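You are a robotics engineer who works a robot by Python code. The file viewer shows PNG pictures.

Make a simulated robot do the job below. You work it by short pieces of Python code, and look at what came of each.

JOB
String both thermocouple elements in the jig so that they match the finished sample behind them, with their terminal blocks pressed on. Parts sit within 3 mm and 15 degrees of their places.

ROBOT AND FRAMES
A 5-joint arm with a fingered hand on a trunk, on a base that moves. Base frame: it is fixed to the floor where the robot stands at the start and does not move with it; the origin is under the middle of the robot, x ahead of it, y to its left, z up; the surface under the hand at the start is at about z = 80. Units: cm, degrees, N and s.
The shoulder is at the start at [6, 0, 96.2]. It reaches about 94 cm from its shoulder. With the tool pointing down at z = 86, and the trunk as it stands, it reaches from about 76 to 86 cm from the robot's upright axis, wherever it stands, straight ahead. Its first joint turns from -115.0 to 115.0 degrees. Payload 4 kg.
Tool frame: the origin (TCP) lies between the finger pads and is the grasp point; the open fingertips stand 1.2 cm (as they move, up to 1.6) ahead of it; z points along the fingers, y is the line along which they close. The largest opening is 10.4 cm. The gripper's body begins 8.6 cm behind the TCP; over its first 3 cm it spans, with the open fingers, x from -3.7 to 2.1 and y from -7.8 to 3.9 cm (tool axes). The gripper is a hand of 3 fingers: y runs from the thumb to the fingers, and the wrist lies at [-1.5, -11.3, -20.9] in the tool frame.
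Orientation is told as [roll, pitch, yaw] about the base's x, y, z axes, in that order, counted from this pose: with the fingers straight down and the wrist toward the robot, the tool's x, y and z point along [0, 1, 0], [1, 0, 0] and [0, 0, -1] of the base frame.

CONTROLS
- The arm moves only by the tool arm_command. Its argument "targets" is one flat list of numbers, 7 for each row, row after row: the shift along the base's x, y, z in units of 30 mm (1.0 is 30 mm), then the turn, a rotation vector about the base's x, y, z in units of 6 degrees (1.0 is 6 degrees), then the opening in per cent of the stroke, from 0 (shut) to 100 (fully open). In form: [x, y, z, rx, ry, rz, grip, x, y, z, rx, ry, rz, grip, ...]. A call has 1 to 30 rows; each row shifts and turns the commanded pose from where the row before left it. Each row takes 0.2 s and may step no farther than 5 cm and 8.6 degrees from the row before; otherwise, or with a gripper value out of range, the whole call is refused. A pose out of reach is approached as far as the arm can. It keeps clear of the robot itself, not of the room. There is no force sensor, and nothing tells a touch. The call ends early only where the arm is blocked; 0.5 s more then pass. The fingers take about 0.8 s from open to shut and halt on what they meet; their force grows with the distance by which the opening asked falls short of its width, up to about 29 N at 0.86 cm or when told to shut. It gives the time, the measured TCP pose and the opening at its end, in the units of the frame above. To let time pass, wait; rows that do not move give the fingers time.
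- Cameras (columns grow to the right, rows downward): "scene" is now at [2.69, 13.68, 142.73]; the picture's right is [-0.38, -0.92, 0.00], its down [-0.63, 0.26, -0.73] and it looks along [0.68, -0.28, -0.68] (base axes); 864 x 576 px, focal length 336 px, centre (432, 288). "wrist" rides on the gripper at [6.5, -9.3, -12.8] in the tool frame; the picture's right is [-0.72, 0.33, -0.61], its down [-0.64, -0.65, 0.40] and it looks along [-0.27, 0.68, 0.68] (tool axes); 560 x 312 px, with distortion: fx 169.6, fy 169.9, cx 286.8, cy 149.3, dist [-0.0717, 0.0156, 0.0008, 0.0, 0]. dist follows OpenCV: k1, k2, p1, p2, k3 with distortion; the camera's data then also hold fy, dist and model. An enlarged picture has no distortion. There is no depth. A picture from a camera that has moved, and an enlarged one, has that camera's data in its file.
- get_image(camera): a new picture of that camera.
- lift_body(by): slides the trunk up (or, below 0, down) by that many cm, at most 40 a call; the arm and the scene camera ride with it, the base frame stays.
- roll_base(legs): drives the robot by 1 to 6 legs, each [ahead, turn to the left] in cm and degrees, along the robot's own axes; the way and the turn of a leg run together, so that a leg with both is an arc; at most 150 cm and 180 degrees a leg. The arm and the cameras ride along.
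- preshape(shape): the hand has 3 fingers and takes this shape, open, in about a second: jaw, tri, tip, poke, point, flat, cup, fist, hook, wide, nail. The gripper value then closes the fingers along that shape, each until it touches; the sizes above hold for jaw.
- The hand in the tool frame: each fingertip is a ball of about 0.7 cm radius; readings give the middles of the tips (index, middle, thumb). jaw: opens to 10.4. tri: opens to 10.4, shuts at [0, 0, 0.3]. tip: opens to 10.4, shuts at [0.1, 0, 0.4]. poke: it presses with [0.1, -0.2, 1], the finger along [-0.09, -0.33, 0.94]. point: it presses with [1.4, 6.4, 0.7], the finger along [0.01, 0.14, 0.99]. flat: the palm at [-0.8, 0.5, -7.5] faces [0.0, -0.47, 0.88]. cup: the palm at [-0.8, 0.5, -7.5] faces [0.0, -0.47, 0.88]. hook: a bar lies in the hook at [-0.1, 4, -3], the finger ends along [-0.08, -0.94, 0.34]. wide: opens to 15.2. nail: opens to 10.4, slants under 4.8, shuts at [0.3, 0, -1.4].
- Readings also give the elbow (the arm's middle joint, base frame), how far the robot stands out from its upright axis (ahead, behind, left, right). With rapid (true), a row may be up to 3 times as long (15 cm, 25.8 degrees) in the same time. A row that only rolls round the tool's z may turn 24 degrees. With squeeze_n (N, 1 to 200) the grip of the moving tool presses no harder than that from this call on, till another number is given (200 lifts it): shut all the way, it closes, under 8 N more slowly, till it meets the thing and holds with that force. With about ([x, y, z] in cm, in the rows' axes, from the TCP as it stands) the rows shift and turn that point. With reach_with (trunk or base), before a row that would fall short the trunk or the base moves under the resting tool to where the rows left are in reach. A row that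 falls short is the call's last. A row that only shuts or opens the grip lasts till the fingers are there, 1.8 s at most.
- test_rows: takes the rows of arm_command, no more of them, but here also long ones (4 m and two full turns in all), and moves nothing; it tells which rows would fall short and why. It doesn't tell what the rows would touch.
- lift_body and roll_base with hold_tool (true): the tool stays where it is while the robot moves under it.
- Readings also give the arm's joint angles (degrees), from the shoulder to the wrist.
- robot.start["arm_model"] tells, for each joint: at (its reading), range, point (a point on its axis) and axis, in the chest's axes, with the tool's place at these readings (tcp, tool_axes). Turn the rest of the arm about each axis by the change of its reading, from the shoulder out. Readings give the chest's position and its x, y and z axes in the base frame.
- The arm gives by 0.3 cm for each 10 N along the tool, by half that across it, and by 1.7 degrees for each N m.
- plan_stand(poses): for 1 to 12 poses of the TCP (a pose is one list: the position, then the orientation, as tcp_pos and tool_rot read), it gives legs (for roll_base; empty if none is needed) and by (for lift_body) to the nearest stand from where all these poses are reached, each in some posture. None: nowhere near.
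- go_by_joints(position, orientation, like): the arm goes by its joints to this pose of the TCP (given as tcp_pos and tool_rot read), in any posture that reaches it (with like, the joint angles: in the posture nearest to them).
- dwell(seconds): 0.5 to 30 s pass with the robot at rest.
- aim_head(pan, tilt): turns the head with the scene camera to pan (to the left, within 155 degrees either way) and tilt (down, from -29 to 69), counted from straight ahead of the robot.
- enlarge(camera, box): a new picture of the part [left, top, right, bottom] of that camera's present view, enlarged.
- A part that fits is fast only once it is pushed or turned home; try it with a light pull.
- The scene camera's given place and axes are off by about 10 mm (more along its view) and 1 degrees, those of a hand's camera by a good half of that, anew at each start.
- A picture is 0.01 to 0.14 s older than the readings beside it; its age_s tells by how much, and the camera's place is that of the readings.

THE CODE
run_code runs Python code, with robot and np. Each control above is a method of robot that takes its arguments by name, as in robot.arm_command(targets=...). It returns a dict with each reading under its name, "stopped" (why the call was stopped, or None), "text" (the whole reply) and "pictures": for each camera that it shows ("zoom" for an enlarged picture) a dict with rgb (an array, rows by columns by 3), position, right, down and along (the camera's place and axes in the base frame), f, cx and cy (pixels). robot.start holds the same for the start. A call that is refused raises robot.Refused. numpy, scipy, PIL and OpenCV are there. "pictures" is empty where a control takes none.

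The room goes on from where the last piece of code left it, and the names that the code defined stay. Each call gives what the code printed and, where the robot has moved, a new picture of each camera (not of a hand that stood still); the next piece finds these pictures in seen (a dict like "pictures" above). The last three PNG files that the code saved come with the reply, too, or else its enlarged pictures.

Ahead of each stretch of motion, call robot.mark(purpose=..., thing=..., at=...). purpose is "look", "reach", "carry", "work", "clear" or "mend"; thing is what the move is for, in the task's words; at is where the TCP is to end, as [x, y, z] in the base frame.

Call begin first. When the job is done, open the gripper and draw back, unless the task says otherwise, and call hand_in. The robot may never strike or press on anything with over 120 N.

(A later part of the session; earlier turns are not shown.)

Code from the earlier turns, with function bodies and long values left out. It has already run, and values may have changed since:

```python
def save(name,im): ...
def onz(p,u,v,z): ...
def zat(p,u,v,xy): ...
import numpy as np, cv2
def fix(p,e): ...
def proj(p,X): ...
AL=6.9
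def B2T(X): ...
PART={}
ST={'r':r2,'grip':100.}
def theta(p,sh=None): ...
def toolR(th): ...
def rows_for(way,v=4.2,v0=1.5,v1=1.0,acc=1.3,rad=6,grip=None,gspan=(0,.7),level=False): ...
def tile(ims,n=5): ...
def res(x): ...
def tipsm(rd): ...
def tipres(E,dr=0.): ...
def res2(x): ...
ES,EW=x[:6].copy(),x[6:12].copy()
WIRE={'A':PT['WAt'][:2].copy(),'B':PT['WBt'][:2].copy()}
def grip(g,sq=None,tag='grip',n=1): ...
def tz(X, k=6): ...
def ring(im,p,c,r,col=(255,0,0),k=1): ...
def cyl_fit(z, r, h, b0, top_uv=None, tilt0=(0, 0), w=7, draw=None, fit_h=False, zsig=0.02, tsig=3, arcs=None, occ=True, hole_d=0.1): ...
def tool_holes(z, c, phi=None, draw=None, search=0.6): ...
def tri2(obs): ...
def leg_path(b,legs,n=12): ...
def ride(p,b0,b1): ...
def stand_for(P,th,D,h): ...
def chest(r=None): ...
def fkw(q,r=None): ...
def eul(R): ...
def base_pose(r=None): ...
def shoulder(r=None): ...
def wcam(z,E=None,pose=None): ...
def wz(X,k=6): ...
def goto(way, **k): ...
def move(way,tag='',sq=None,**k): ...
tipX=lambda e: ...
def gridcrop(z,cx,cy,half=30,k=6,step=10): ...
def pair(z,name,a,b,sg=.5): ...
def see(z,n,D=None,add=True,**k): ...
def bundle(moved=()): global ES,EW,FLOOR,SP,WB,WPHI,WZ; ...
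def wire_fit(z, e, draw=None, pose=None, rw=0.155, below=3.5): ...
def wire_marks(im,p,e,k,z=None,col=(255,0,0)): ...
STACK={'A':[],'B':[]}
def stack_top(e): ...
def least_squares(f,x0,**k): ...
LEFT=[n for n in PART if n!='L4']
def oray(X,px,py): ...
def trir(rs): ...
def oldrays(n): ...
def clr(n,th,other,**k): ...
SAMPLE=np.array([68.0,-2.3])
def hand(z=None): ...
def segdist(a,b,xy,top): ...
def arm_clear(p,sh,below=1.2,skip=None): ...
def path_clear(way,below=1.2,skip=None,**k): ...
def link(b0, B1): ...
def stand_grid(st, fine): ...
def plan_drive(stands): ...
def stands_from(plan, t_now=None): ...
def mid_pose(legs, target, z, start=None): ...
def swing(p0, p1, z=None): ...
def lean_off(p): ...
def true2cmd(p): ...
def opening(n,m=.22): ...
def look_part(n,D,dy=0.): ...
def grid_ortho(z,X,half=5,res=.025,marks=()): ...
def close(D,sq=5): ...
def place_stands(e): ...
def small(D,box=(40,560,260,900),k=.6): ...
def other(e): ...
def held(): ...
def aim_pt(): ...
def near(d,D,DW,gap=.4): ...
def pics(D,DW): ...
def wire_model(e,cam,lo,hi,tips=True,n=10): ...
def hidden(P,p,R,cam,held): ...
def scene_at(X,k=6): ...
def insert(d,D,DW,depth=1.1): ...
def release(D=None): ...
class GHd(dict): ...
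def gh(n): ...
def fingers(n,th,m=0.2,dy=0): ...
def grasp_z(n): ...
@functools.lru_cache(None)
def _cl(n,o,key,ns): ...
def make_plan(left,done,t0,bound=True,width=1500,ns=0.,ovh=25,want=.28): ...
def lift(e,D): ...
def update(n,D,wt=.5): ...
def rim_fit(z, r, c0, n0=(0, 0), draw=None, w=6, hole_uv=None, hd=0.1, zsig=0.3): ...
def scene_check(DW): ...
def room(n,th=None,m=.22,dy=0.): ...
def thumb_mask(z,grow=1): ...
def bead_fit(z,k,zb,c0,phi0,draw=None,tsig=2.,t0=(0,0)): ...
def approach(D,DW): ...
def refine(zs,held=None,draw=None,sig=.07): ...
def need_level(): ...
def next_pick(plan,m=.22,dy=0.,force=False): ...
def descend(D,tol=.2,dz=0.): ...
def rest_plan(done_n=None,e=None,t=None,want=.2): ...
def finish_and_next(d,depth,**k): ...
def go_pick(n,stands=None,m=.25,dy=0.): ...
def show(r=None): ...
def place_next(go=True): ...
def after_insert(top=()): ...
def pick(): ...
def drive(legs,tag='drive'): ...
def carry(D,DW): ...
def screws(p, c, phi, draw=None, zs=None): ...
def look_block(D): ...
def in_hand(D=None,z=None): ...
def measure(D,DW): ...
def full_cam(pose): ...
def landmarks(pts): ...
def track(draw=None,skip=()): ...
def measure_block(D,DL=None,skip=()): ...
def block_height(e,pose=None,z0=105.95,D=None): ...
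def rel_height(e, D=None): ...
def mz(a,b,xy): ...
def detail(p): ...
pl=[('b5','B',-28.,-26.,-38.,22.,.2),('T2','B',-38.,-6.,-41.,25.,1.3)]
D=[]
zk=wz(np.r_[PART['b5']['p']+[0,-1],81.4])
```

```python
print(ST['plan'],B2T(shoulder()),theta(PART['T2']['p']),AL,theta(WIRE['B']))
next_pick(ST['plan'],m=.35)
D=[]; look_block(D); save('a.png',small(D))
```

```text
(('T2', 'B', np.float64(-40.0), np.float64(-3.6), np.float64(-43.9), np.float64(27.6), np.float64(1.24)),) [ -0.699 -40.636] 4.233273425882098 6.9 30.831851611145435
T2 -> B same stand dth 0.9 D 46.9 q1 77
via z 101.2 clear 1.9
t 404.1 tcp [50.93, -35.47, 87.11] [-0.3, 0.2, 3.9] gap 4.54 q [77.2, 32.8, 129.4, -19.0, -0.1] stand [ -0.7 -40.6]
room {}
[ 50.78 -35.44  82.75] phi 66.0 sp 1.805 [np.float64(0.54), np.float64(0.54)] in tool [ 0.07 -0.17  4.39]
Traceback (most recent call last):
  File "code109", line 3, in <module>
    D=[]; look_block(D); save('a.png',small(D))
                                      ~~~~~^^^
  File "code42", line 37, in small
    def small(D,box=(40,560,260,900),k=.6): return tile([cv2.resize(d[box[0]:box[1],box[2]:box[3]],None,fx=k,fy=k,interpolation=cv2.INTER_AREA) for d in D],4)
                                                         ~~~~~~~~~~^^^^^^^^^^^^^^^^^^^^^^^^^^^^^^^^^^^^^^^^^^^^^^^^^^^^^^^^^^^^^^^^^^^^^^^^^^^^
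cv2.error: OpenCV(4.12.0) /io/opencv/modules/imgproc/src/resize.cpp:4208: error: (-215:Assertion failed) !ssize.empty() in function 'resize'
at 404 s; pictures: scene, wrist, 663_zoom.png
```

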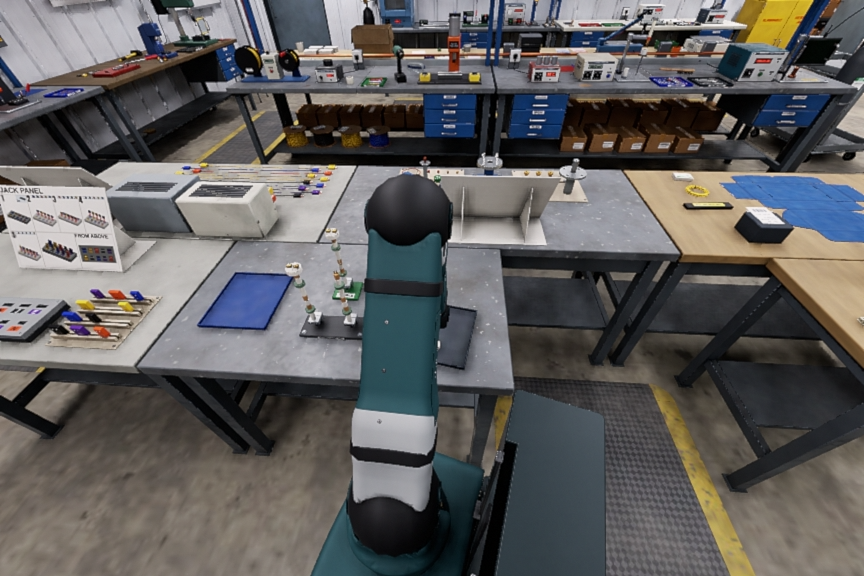

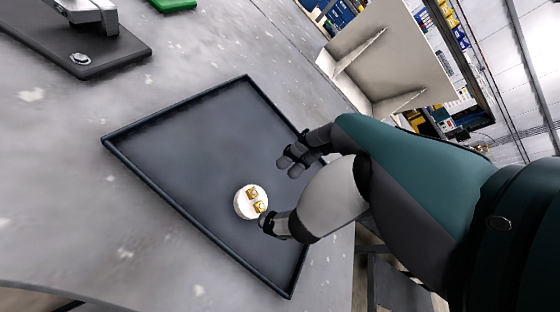

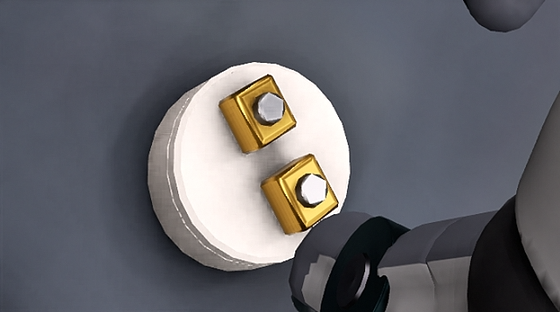

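```python
D=[]; ok=descend(D,tol=.25) and close(D,sq=7) and lift('B',D); print(ok, ST['phit'], ST['zb'])
print([d.shape for d in D])
try: save('a.png',small(D))
except Exception as e: save('a.png',tile(D,3))
```

```text
in hand: screws [-0.07 -0.07 -1.17] phi 61.3 sp 1.798  rim [-0.08 -0.06 -0.07 -0.14  0.12] 50 rms 0.43 bottom [-0.07 -0.06  1.16]
off centre [-0.03 -0.07] zb 1.16 phi before 62.1
closed: gap 3.49 [[0.91, 2.27, 0.39], [-0.8, 2.36, 0.37], [0.02, -2.64, 0.33]]
in hand: screws [-0.07 -0.07 -1.17] phi 61.4 sp 1.809  rim [-0.08 -0.07 -0.08  0.    0.42] 36 rms 0.50 bottom [-0.08 -0.08  1.16]
via z 109.6 clear 3.4
t 410.5 tcp [54.21, -3.6, 109.55] [-0.1, 0.3, 34.7] gap 3.27 q [46.3, 24.7, 92.7, 25.8, 0.1] stand [ -0.7 -40.6]
in hand: screws [-0.1  -0.07 -1.17] phi 62.9 sp 1.806  rim [-0.1  -0.09 -0.08 -0.24  1.11] 35 rms 0.51 bottom [-0.09 -0.12  1.16]
True 62.85569344515947 1.1570935459533302
[(624, 1120, 3), (624, 1120, 3), (624, 1120, 3)]
at 411 s; pictures: scene, wrist, a.png
```

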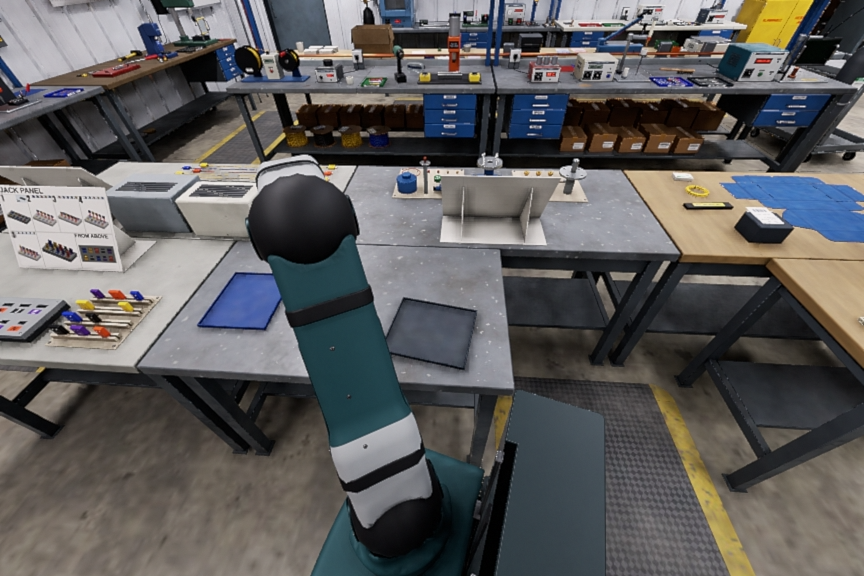

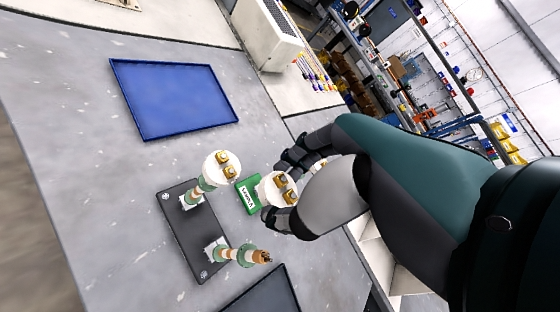

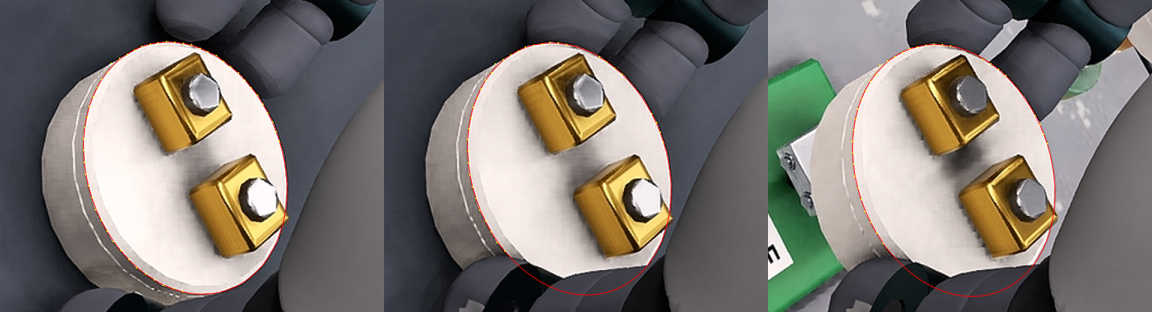

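```python
th,sts,pl=place_stands('B'); print(th,theta(WIRE['B']),sts[:3] if hasattr(sts,'__len__') else sts,pl)
print(plan_drive(sts))
```

```text
33.99613682177678 30.84163141095083 [[(array([52.745, -9.697]), np.float64(33.99613682177678))]] ()
[[np.float64(-4.044305686363379), np.float64(-4.4383476888978635)]]
at 411 s; pictures: none, as the robot has not moved
```

```python
D=[];DW=[]; d,ye,good=carry(D,DW); print(d,ye,good)
print([x.shape for x in DW])
save('a.png',D[-1]); save('b.png',tile(DW,3))
```

```text
clear 3.8
t 411.8 tcp [53.01, -9.46, 108.94] [-0.1, 0.0, 30.5] gap 3.27 q [50.6, 18.1, 103.4, 21.3, 0.0] stand [ -0.7 -40.6]
in hand: screws [-0.09 -0.09 -1.17] phi 62.7 sp 1.787  rim [-0.1  -0.09 -0.08 -0.15  1.05] 36 rms 0.49 bottom [-0.09 -0.11  1.16]
refine shift [ 0.01 -0.04  0.  ] sd [0.03 0.01 0.05] n [(52, 14)] rms px 0.48
wire in tool [-0.03 -0.34  4.18] gap 3.03 error (tool x,y) [ 0.05 -0.24] yaw err -3.7 hand tilt [-0.2 -0. ] true-cmd [ 0.08  0.31 -0.18]
[-0.23  -0.073 -3.025] -3.6779406576794145 True
[(270, 360, 3)]
at 412 s; pictures: scene, wrist, a.png, b.png
```

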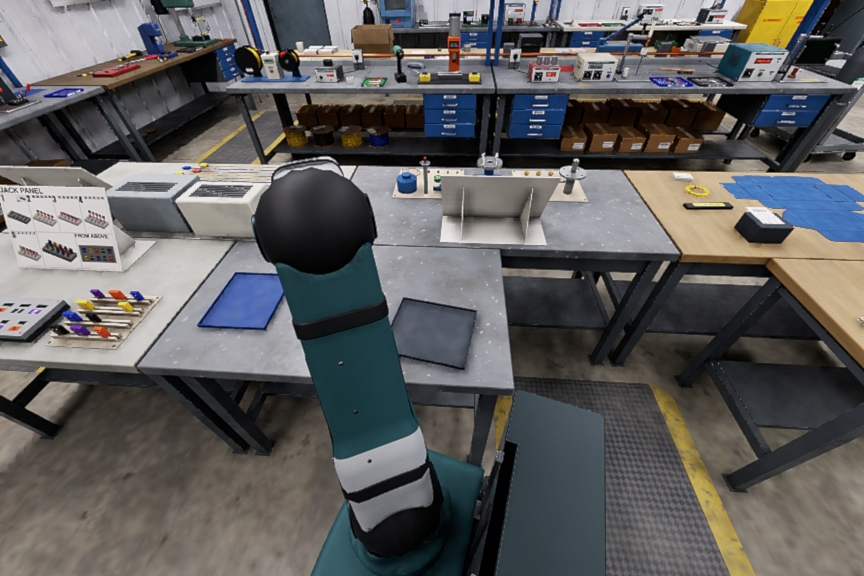

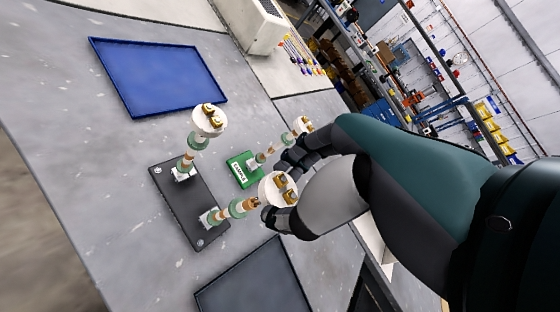

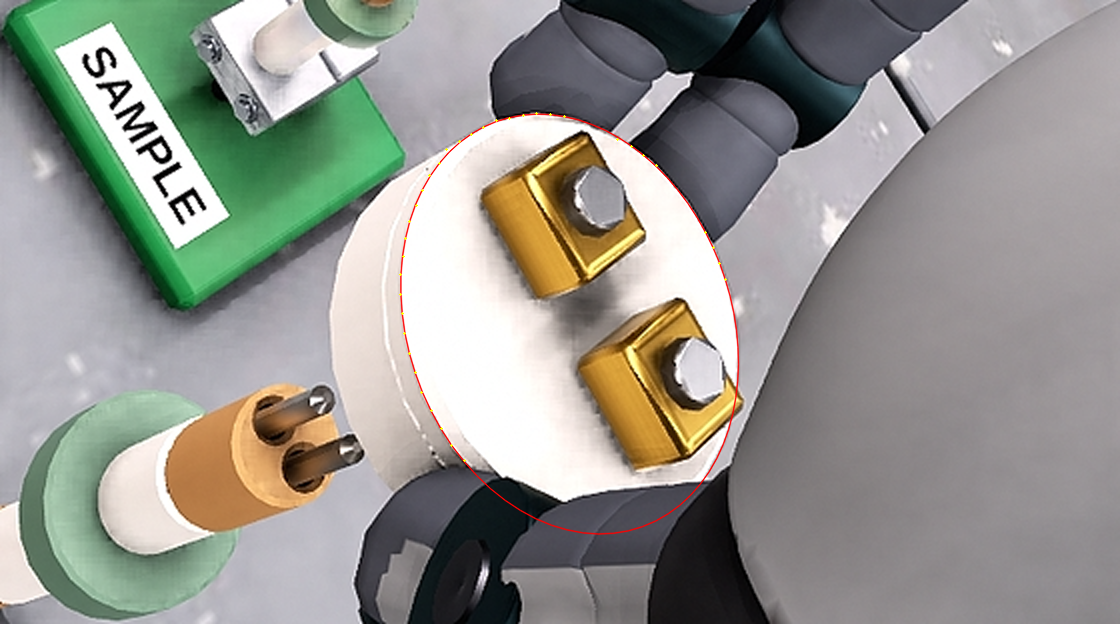

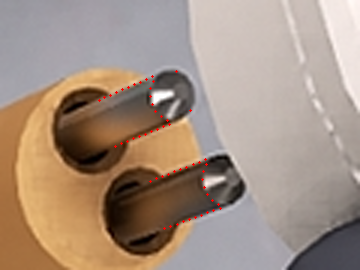

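```python
L=landmarks([((200,243),81.7,1.6),((240,173),81.3,2.2),((157,171),81.7,1.6),((233,208),99.7,1.5),((209,115),105.7,1.6)])
print([l.shape for l in L],[x[0].round(2) for x in ST['LM']])
save('a.png',tile([cv2.resize(l,(260,260)) for l in L],5))
```

```text
[(257, 257, 3), (353, 353, 3), (257, 257, 3), (241, 241, 3), (257, 257, 3)] [array([ 50.29, -13.  ,  81.7 ]), array([65.39, -2.96, 81.3 ]), array([48.29,  3.78, 81.7 ]), array([51.8 , -9.24, 99.7 ]), array([ 51.11,   1.24, 105.7 ])]
at 412 s; pictures: a.png
```

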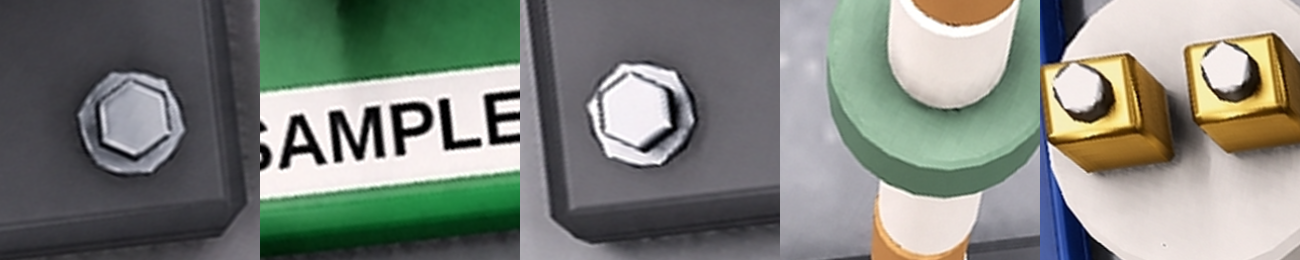

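```python
ST['LM']=ST['LM'][:4]
c=ST['cmd'].copy(); dd=d+[0,0,.4]; move([c+dd*[1,1,.35],c+dd],v=1.1,v0=.7,v1=.3,acc=.3,rad=.4); show()
D=[];DL=[]; d,ye,good=measure_block(D,DL); print(d,good)
save('a.png',D[-1]); save('b.png',tile([cv2.resize(l,(260,260)) for l in DL],5))
```

```text
t 413.1 tcp [52.84, -9.69, 106.3] [-0.3, 0.0, 30.7] gap 3.27 q [50.6, 19.9, 105.5, 17.5, -0.1] stand [ -0.7 -40.6]
in hand: screws [-0.1  -0.09 -1.17] phi 62.7 sp 1.799  rim [-0.12 -0.09 -0.08  0.51  0.79] 35 rms 0.48 bottom [-0.13 -0.11  1.16]
  landmark 0 [0.  0.1] cc 0.98
  landmark 1 [-0.025  0.112] cc 1.00
  landmark 2 [-0.012  0.088] cc 0.98
  landmark 3 [-0.05  0.1 ] cc 0.91
  track shift [ 0.016 -0.095  0.027] sd [0.025 0.017 0.05 ]
gap 0.39 error (tool x,y) [0.15 0.02] yaw err -3.5 true-cmd [ 0.14  0.19 -0.18]
[-0.062  0.143 -0.392] True
at 413 s; pictures: scene, wrist, a.png, b.png
```

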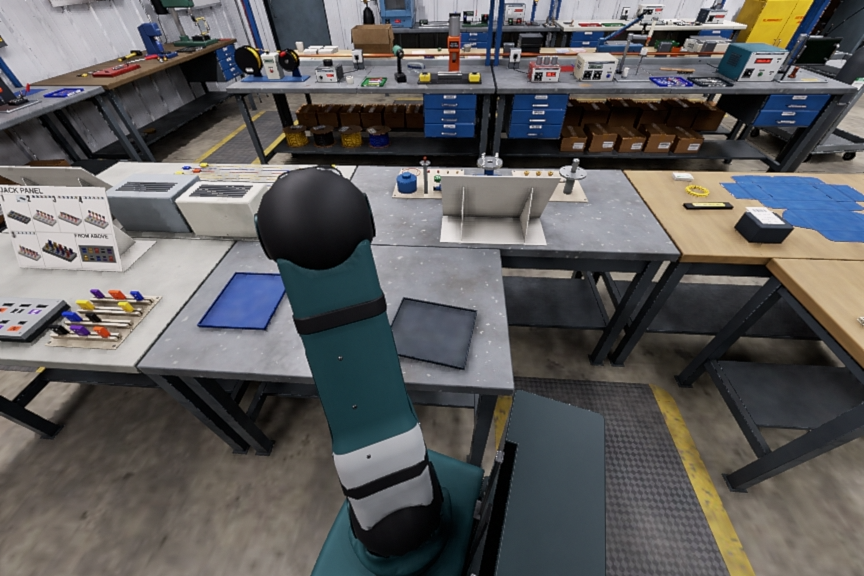

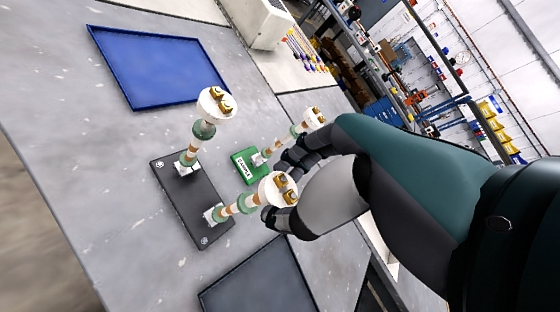

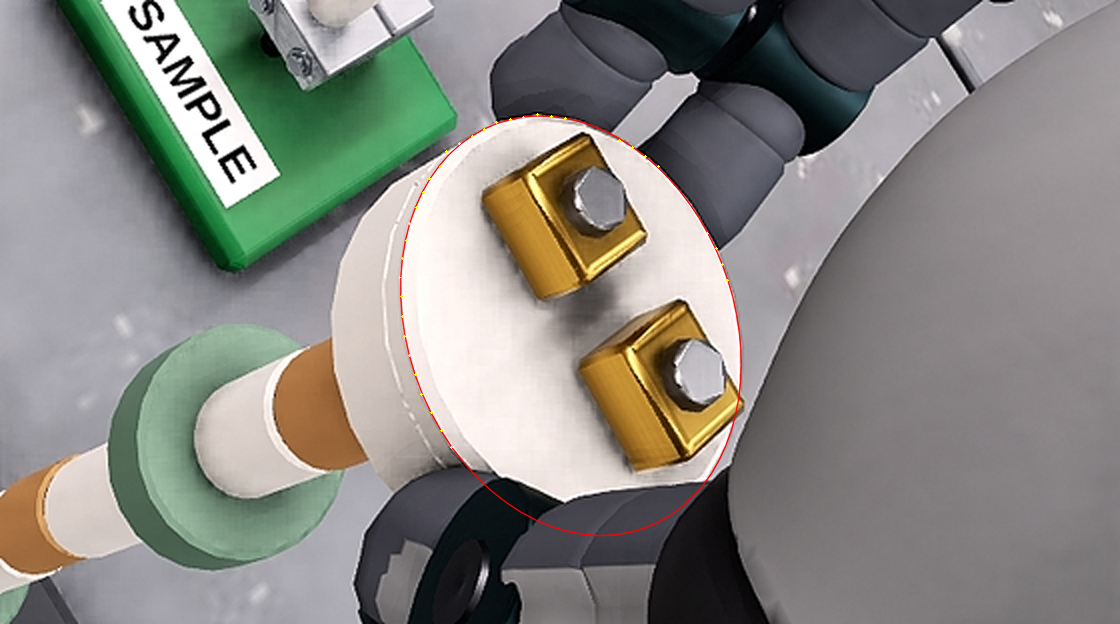

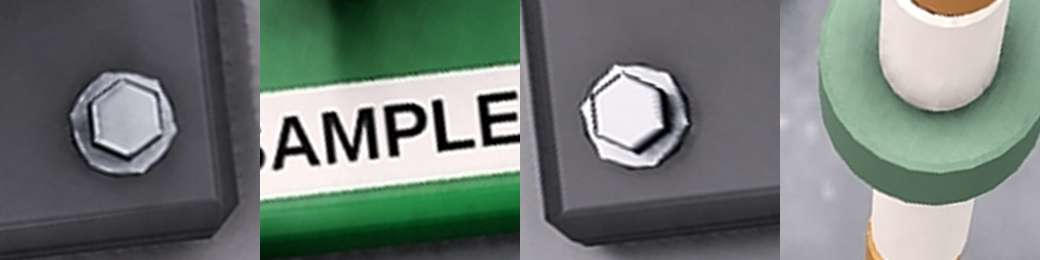

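```python
robot.mark(purpose='work',thing='press the terminal block onto the right wires',at=[*map(float,WIRE['B']),104.7])
c=ST['cmd'].copy(); dd=np.r_[.75*d[:2],0]
move([c+dd+[0,0,-.15],c+dd+[0,0,d[2]-.55]],v=.25,v0=.2,v1=.2,acc=.03,rad=.1); show()
D=[];DL=[]; d,ye,good=measure_block(D,DL); print(d,good)
save('a.png',D[-1])
```

```text
t 414.4 tcp [52.7, -9.54, 105.43] [-0.2, -0.1, 30.7] gap 3.27 q [50.5, 20.6, 106.2, 16.1, 0.0] stand [ -0.7 -40.6]
in hand: screws [-0.09 -0.1  -1.17] phi 62.9 sp 1.806  rim [-0.12 -0.1  -0.08  0.95  0.7 ] 36 rms 0.48 bottom [-0.14 -0.11  1.16]
  landmark 0 [ 0.062 -0.025] cc 0.98
  landmark 1 [ 0.075 -0.012] cc 0.99
  landmark 2 [ 0.038 -0.012] cc 0.98
  landmark 3 [ 0.025 -0.025] cc 0.84
  track shift [-0.036  0.02  -0.013] sd [0.025 0.017 0.048]
gap -0.50 error (tool x,y) [0.   0.05] yaw err -3.3 true-cmd [ 0.08  0.21 -0.14]
[0.041 0.029 0.502] True
at 414 s; pictures: scene, wrist, a.png
```

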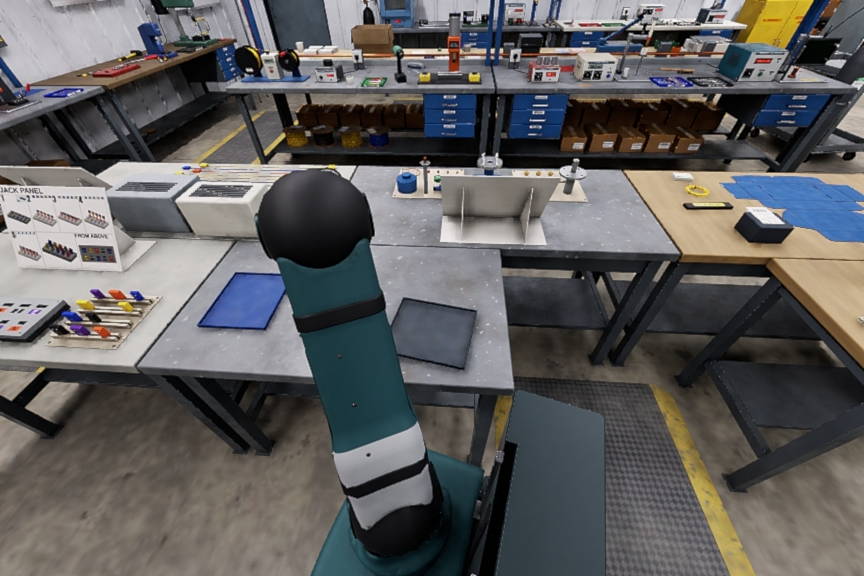

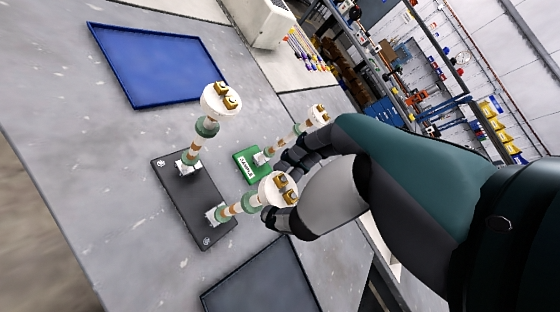

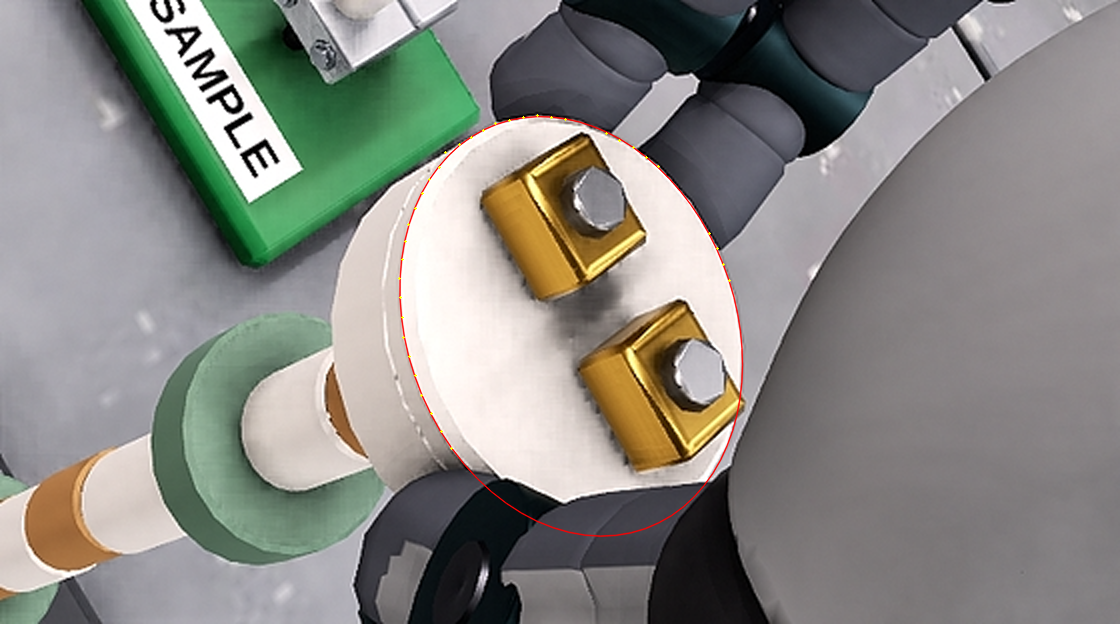

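```python
grip(0,sq=20)
c=ST['cmd'].copy(); dd=np.r_[.5*d[:2],0]
move([c+dd+[0,0,-.3],c+dd+[0,0,-1.2]],v=.2,v0=.2,v1=.2,acc=.03,rad=.1); show(); print(ST['r']['stopped'],ST['cmd'])
D=[];DL=[]; d,ye,good=measure_block(D,DL); print(d,good)
D2=[]; rel_height('B',D2); block_height('B',pose=ST['last'][1:],z0=106.15)
save('a.png',D[-1])
```

```text
t 416.7 tcp [52.8, -9.65, 104.9] [-0.2, -0.4, 30.6] gap 2.99 q [50.5, 21.4, 106.3, 14.9, 0.0] stand [ -0.7 -40.6]
None [ 52.673  -9.743 104.304]
in hand: screws [-0.2  -0.   -1.17] phi 63.7 sp 1.813  rim [-0.18 -0.02 -0.09 -0.22  0.24] 30 rms 0.33 bottom [-0.18 -0.02  1.16]
  landmark 0 [-0.012  0.038] cc 0.97
  landmark 1 [-0.138 -0.025] cc 0.98
  landmark 2 [ 0.    -0.112] cc 0.97
  landmark 3 [-0.15   0.012] cc 0.84
  track shift [0.015 0.006 0.174] sd [0.025 0.017 0.047]
gap -1.18 error (tool x,y) [ 0.08 -0.12] yaw err -2.6 true-cmd [0.13 0.2  0.39]
[-0.143  0.013  1.18 ] True
screws 106.24 disc shift 0.12 (sd 0.05) -> block base 103.78
block: screw tops z 106.03 -> base 103.70 aside 0.01 phi 94.8 sp 1.770 | in tool z -1.34
at 417 s; pictures: scene, wrist, a.png
```

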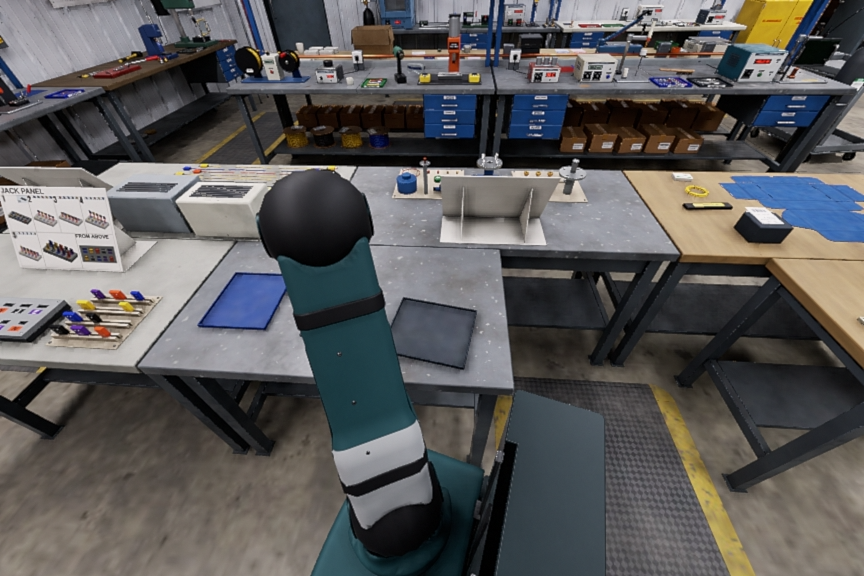

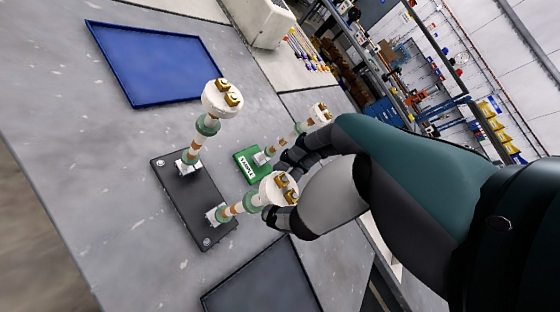

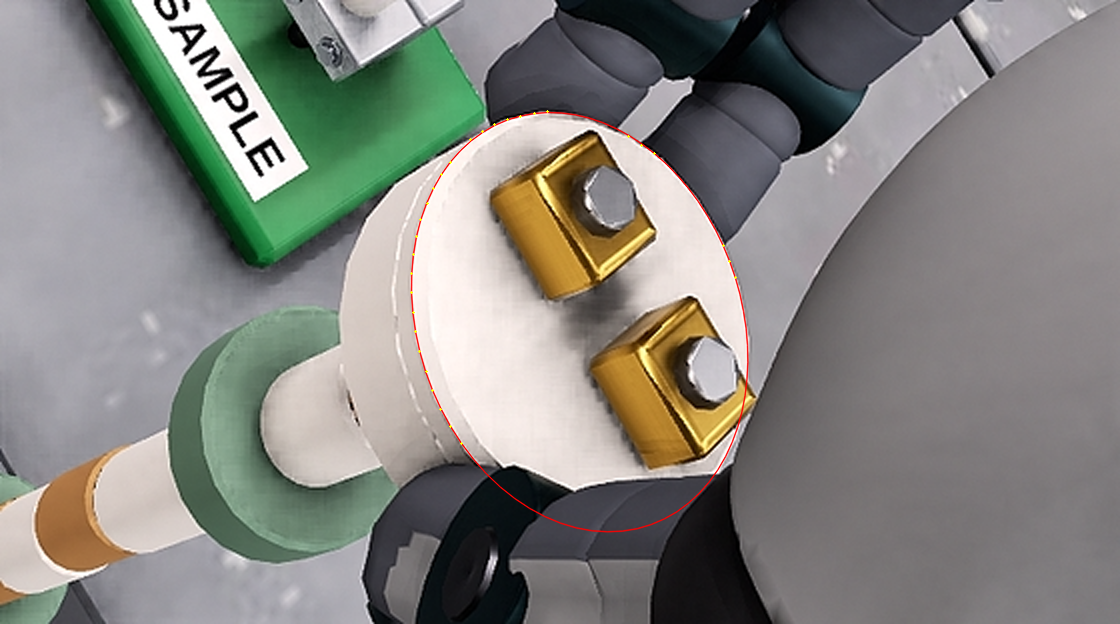

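```python
c=ST['cmd'].copy()
move([c+[0,0,.6],c+[0,0,1.3]],v=.3,v0=.3,v1=.2,acc=.05,rad=.1,sq=3); show(); print(ST['r']['stopped'],ST['cmd'])
D2=[]; rel_height('B',D2); block_height('B',z0=106.15)
save('a.png',D2[-1])
```

```text
t 418.2 tcp [52.71, -9.56, 105.23] [-0.2, 0.2, 30.7] gap 3.28 q [50.5, 20.7, 106.0, 16.4, -0.1] stand [ -0.7 -40.7]
None [ 52.673  -9.743 105.604]
screws 106.07 disc shift -0.11 (sd 0.02) -> block base 103.85
block: screw tops z 106.08 -> base 103.75 aside 0.06 phi 94.7 sp 1.786 | in tool z -0.84
at 418 s; pictures: scene, wrist, a.png
```

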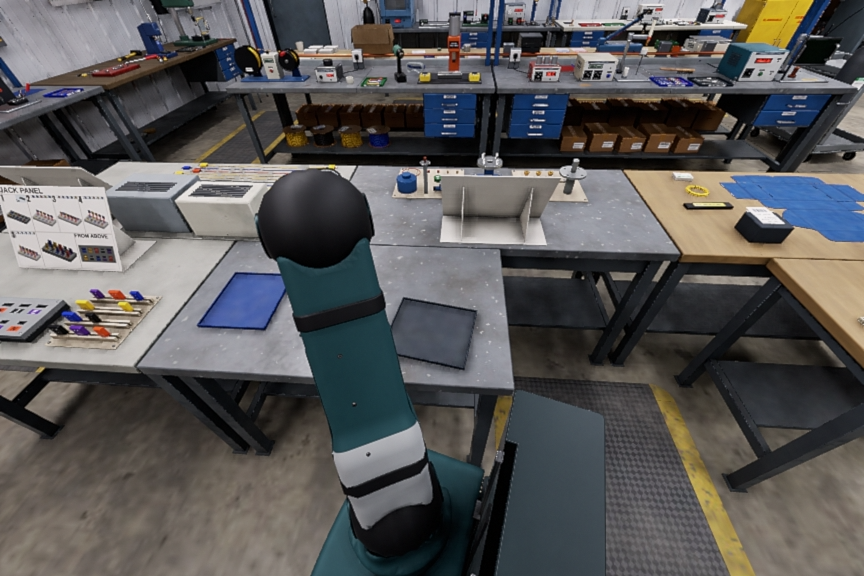

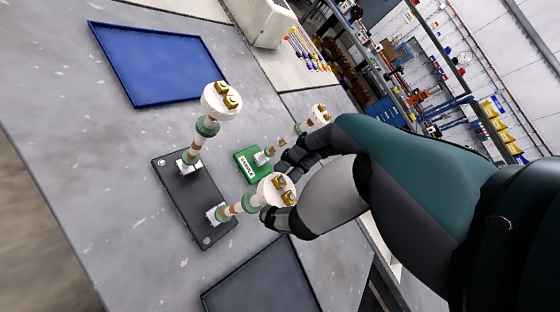

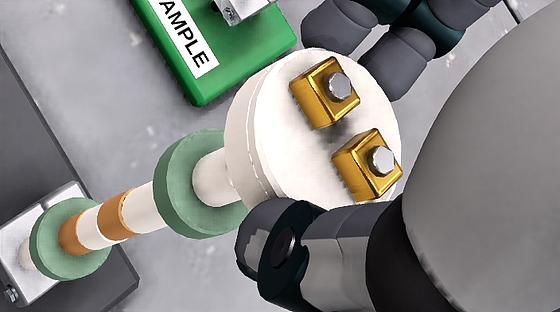

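```python
STACK['B'].append('T2'); LEFT.remove('T2')
c=ST['cmd'].copy(); sh=shoulder(); a=np.radians(-3); end=np.r_[sh[:2]+47*np.array([np.cos(a),np.sin(a)]),117.]
up=np.r_[c[:2],115.]; way=[up]+swing(up,end)+[end]
rows,Q=rows_for(way,rad=3,acc=1.); print(np.round(Q,1)); print(sh,end)
robot.mark(purpose='clear',thing='let go of the terminal block and draw back',at=[float(x) for x in end])
grip(opening('T',.5),sq=5); print(ST['r']['finger_gap'])
move(way,grip=100,gspan=(.4,.9),rad=3,v0=1.,acc=1.,tag='away'); show()
```

```text
[[ 52.7  -9.7 107.1]
 [ 52.7  -9.7 109.5]
 [ 52.7  -9.8 112.9]
 [ 52.5 -12.8 115.2]
 [ 52.3 -16.9 115.4]
 [ 52.1 -21.  115.7]
 [ 52.  -25.  115.9]
 [ 51.8 -29.1 116.2]
 [ 51.6 -33.2 116.4]
 [ 51.4 -37.1 116.6]
 [ 51.2 -40.  116.8]
 [ 51.2 -41.9 116.9]
 [ 51.1 -42.9 117. ]]
[  4.174 -40.453 114.2  ] [ 51.11  -42.913 117.   ]
4.87
t 423.7 tcp [51.11, -42.68, 116.96] [0.0, 0.0, -4.9] gap 10.0 q [85.8, -3.1, 116.2, 29.9, 0.2] stand [ -0.7 -40.7]
at 424 s; pictures: scene, wrist
```

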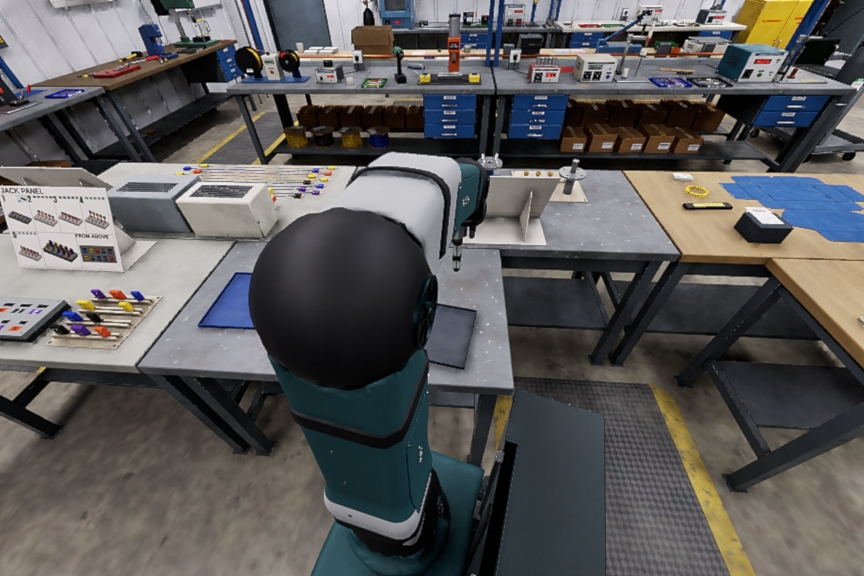

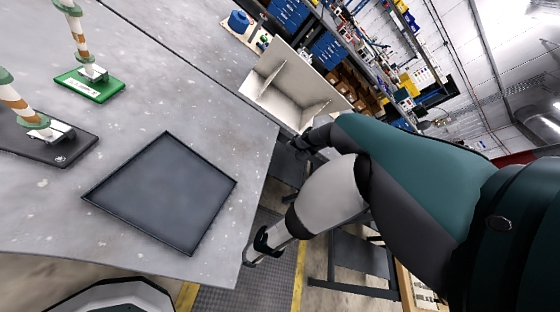

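```python
r=ST['r']; print({k:r[k] for k in r if k not in('pictures','text')})
sc=robot.get_image(camera='scene')['pictures']['scene']; C=np.array(sc['position']); print(C)
sh=shoulder(); el=np.array(r['elbow']) if 'elbow' in r else None; print(sh,el)
```

```text
{'stopped': None, 'clock': 423.7, 'tcp_pos': [51.11, -42.68, 116.96], 'tool_rot': [0.0, 0.0, -4.9], 'finger_gap': 10.0, 'shape': 'tri', 'fingertips': [[0.96, 5.76, 0.26], [-0.91, 5.93, 0.35], [0.01, -5.99, 0.21]], 'joint angles': [85.8, -3.1, 0.0, 116.2, 0.0, 29.9, 0.2], 'elbow': [5.88, -40.52, 148.15], "joints allow a turn about the tool's z of": [0.0, 0.0], 'trunk travel left (down, up)': [-65.5, 33.5], 'robot x, y, heading': [3.38, -46.33, 81.2], 'stands out': [28.7, 28.6, 32.6, 54.5], 'chest position': [2.93, -46.16, 114.1], 'chest axes': [[0.1548, 0.9879, -0.0023], [-0.9879, 0.1548, -0.0021], [-0.0017, 0.0026, 1.0]], 'head pan, tilt': [-69.9, 45.0]}
[ -6.17 -47.48 160.38]
[  4.181 -40.466 114.2  ] [  5.88 -40.52 148.15]
at 424 s; pictures: none, as the robot has not moved
```

```python
def segd(p0,p1,q0,q1):
    P=p0+(p1-p0)*np.linspace(0,1,120)[:,None]; Q=q0+(q1-q0)*np.linspace(0,1,30)[:,None]; return np.linalg.norm(P[:,None]-Q[None],axis=2).min()
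def vis(p):
    R=toolR(theta(p,sh)); W=p+R@[-1.5,-11.3,-20.9]; d=W-sh; D=min(np.linalg.norm(d),69.7); u=d/np.linalg.norm(d); n=np.array([0,0,1.])-u*u[2]; n/=np.linalg.norm(n)
    a=(34.14**2-35.66**2+D*D)/(2*D); El=sh+a*u+np.sqrt(max(34.14**2-a*a,0))*n
    return min(segd(C,np.r_[xy,z],a_,b_)-rr for xy in (WIRE['A'],WIRE['B'],SAMPLE) for z in (83,95,107) for a_,b_,rr in [(El,sh,5.),(El,W,5.),(W,p,4)])
c=ST['cmd'].copy(); print(vis(c),vis(np.array([50.93,-35.47,87.11])))
res=[]
for th in np.arange(-20,6,2.):
    for Dd in np.arange(45,72,2.):
        for z in np.arange(96,120,2.):
            p=np.r_[sh[:2]+Dd*np.array([np.cos(np.radians(th)),np.sin(np.radians(th))]),z]; v=vis(p)
            if v>1.2: res.append((np.linalg.norm(p-c),th,Dd,z,v))
res.sort(); print(np.round(res[:8],1))
```

```text
-4.562952151563493 1.3465744672133058
[[ 13.2  -8.   59.  114.    1.3]
 [ 13.3  -6.   59.  112.    1.3]
 [ 13.7 -10.   59.  116.    1.4]
 [ 13.7 -10.   59.  118.    1.3]
 [ 13.7  -6.   57.  108.    1.2]
 [ 13.8 -10.   57.  110.    1.5]
 [ 13.8  -8.   59.  112.    1.6]
 [ 13.8 -12.   57.  112.    1.4]]
at 424 s; pictures: none, as the robot has not moved
```

```python
a=np.radians(-8); end=np.r_[sh[:2]+59.5*np.array([np.cos(a),np.sin(a)]),111.5]
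robot.mark(purpose='look',thing='both thermocouple elements beside the sample',at=[float(x) for x in end])
move([end],acc=1.,tag='view'); show()
z=scene_at(np.r_[(WIRE['A']+WIRE['B']+SAMPLE)/3,94.],5); save('a.png',cv2.resize(z['rgb'],None,fx=1.5,fy=1.5,interpolation=cv2.INTER_CUBIC))
```

```text
t 426.1 tcp [63.31, -48.52, 111.3] [-0.3, 0.1, -9.4] gap 10.0 q [90.5, 20.0, 96.6, 26.5, -0.1] stand [ -0.7 -40.6]
at 426 s; pictures: scene, wrist, a.png
```

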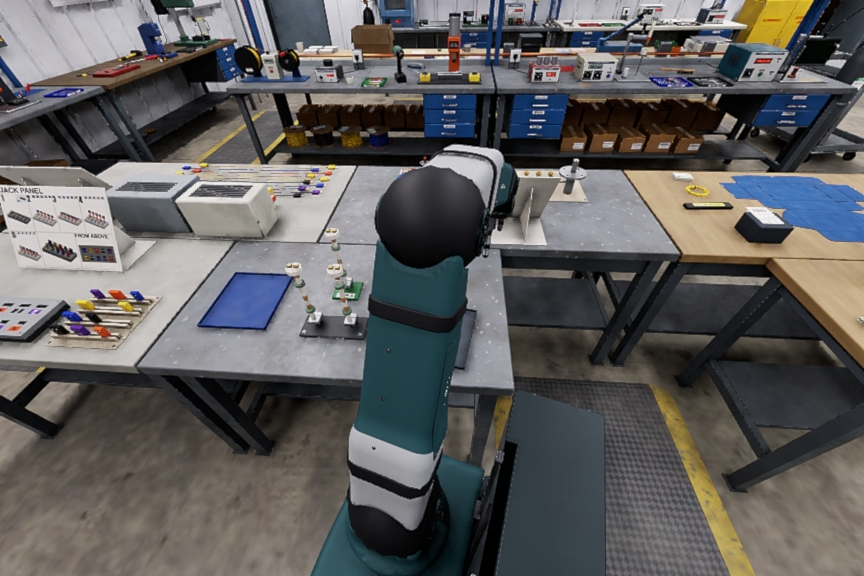

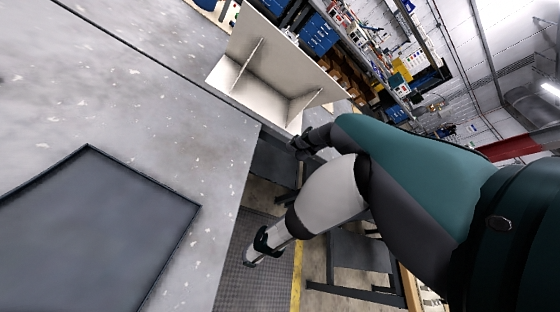

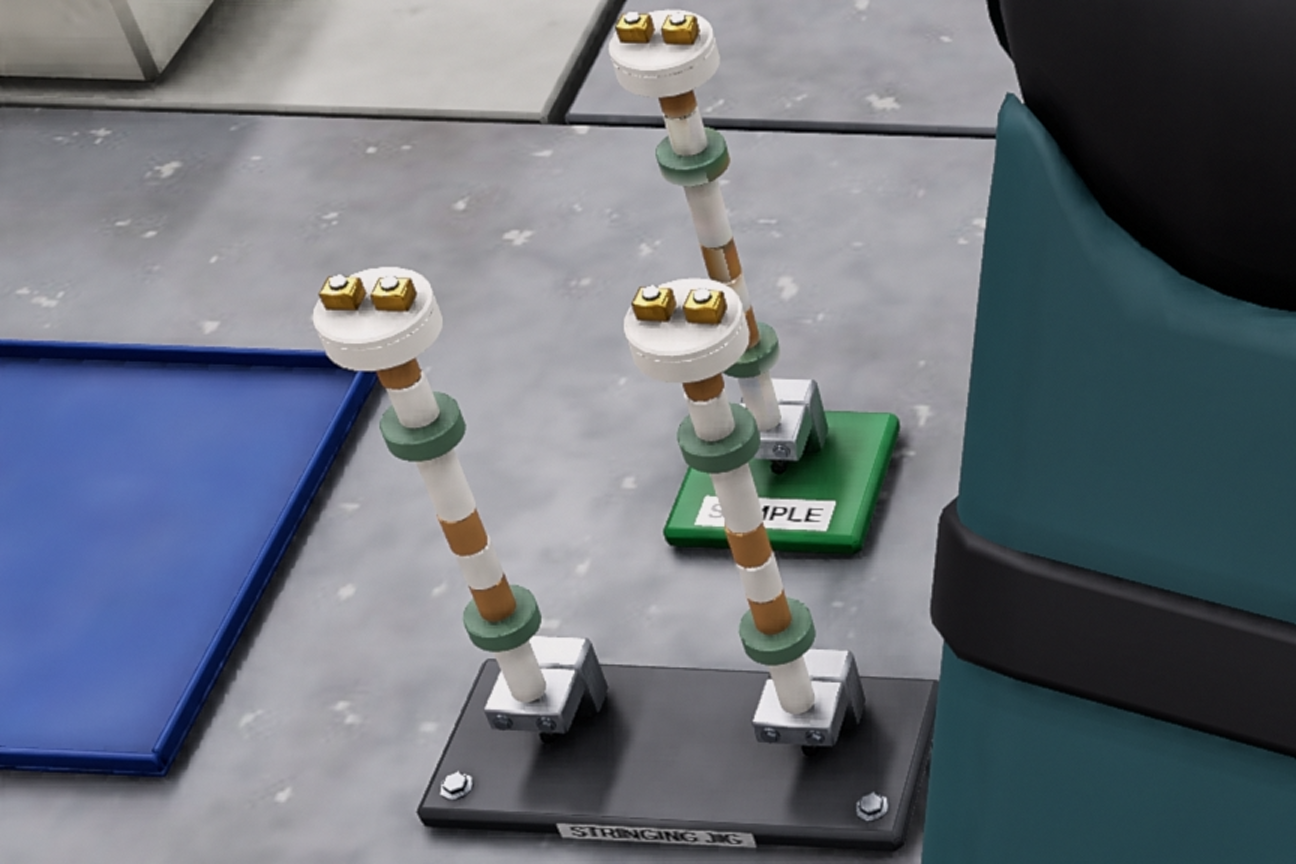

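```python
z=scene_at(np.r_[(WIRE['A']+WIRE['B']+SAMPLE)/3,104.],6); cam=fix(z,ES); D=[]
for nm,xy in (('A',WIRE['A']),('B',WIRE['B']),('sample',SAMPLE)):
    uv=proj(cam,np.r_[xy,105.8]); im=z['rgb'].astype(int); m=(im[...,0]-im[...,2]>70)&(im[...,1]-im[...,2]>50)
    yy,xx=np.mgrid[:m.shape[0],:m.shape[1]]; m&=(abs(xx-uv[0])<70)&(abs(yy-uv[1])<32)
    m=cv2.morphologyEx(m.astype(np.uint8),cv2.MORPH_CLOSE,np.ones((5,5),np.uint8)); n,lab,stt,cen=cv2.connectedComponentsWithStats(m); idx=1+np.argsort(-stt[1:,4])[:2]
    cs=cen[idx]; mid=cs.mean(0); Y=zat(cam,*mid,np.array(xy)); P=[onz(cam,*q,Y[2]) for q in cs]; v=P[0]-P[1]
    print(nm,'brass centre z %.2f'%Y[2],'aside %.2f'%np.linalg.norm(Y[:2]-xy),'phi %.1f'%(np.degrees(np.arctan2(v[1],v[0]))%180),'spacing %.2f'%np.linalg.norm(v),stt[idx,4])
save('a.png',cv2.resize(z['rgb'],None,fx=1.5,fy=1.5,interpolation=cv2.INTER_CUBIC))
```

```text
A brass centre z 105.53 aside 0.15 phi 94.9 spacing 1.85 [338 291]
B brass centre z 105.61 aside 0.16 phi 92.6 spacing 1.83 [385 288]
sample brass centre z 105.54 aside 0.06 phi 93.8 spacing 1.87 [316 270]
at 426 s; pictures: a.png
```

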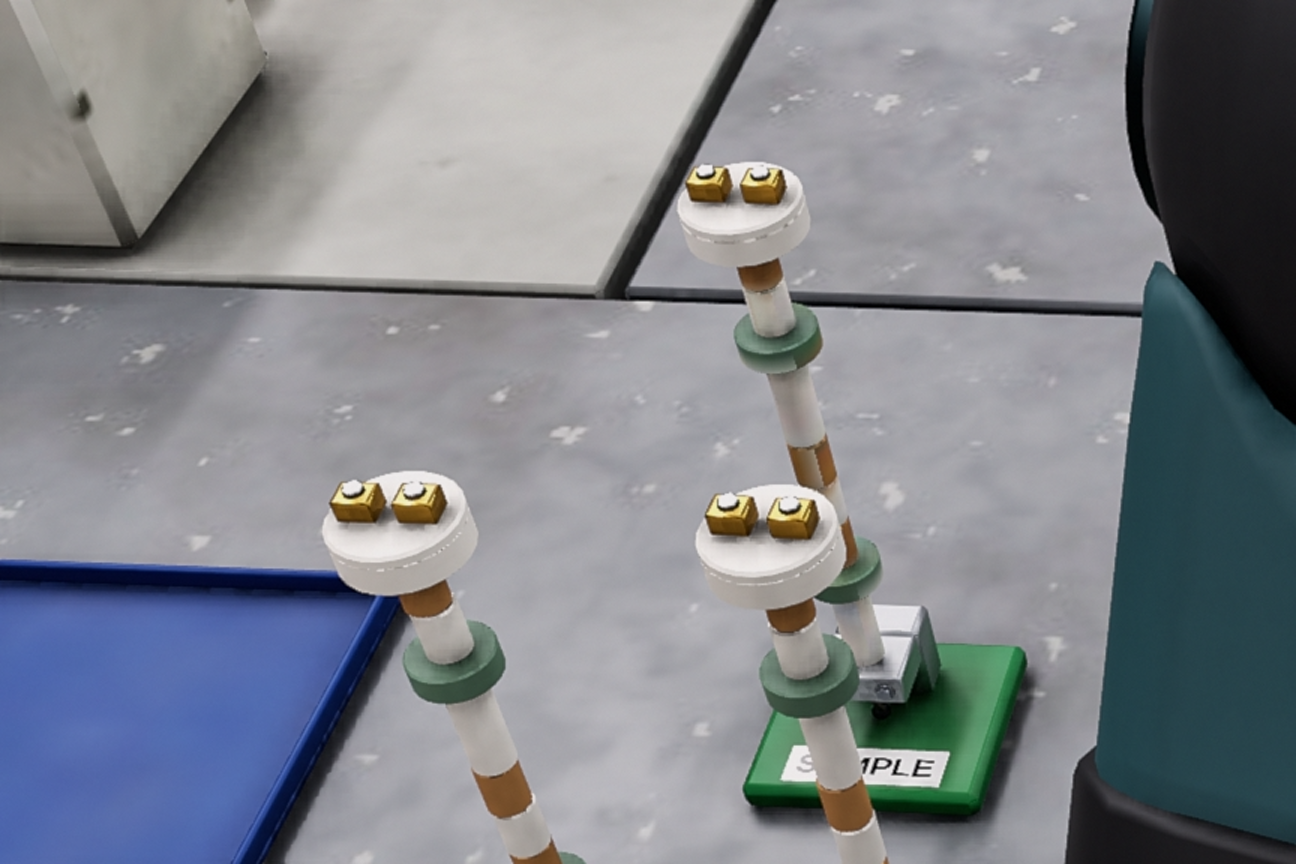

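Request:
hand_in()

```text
Handed in.
```

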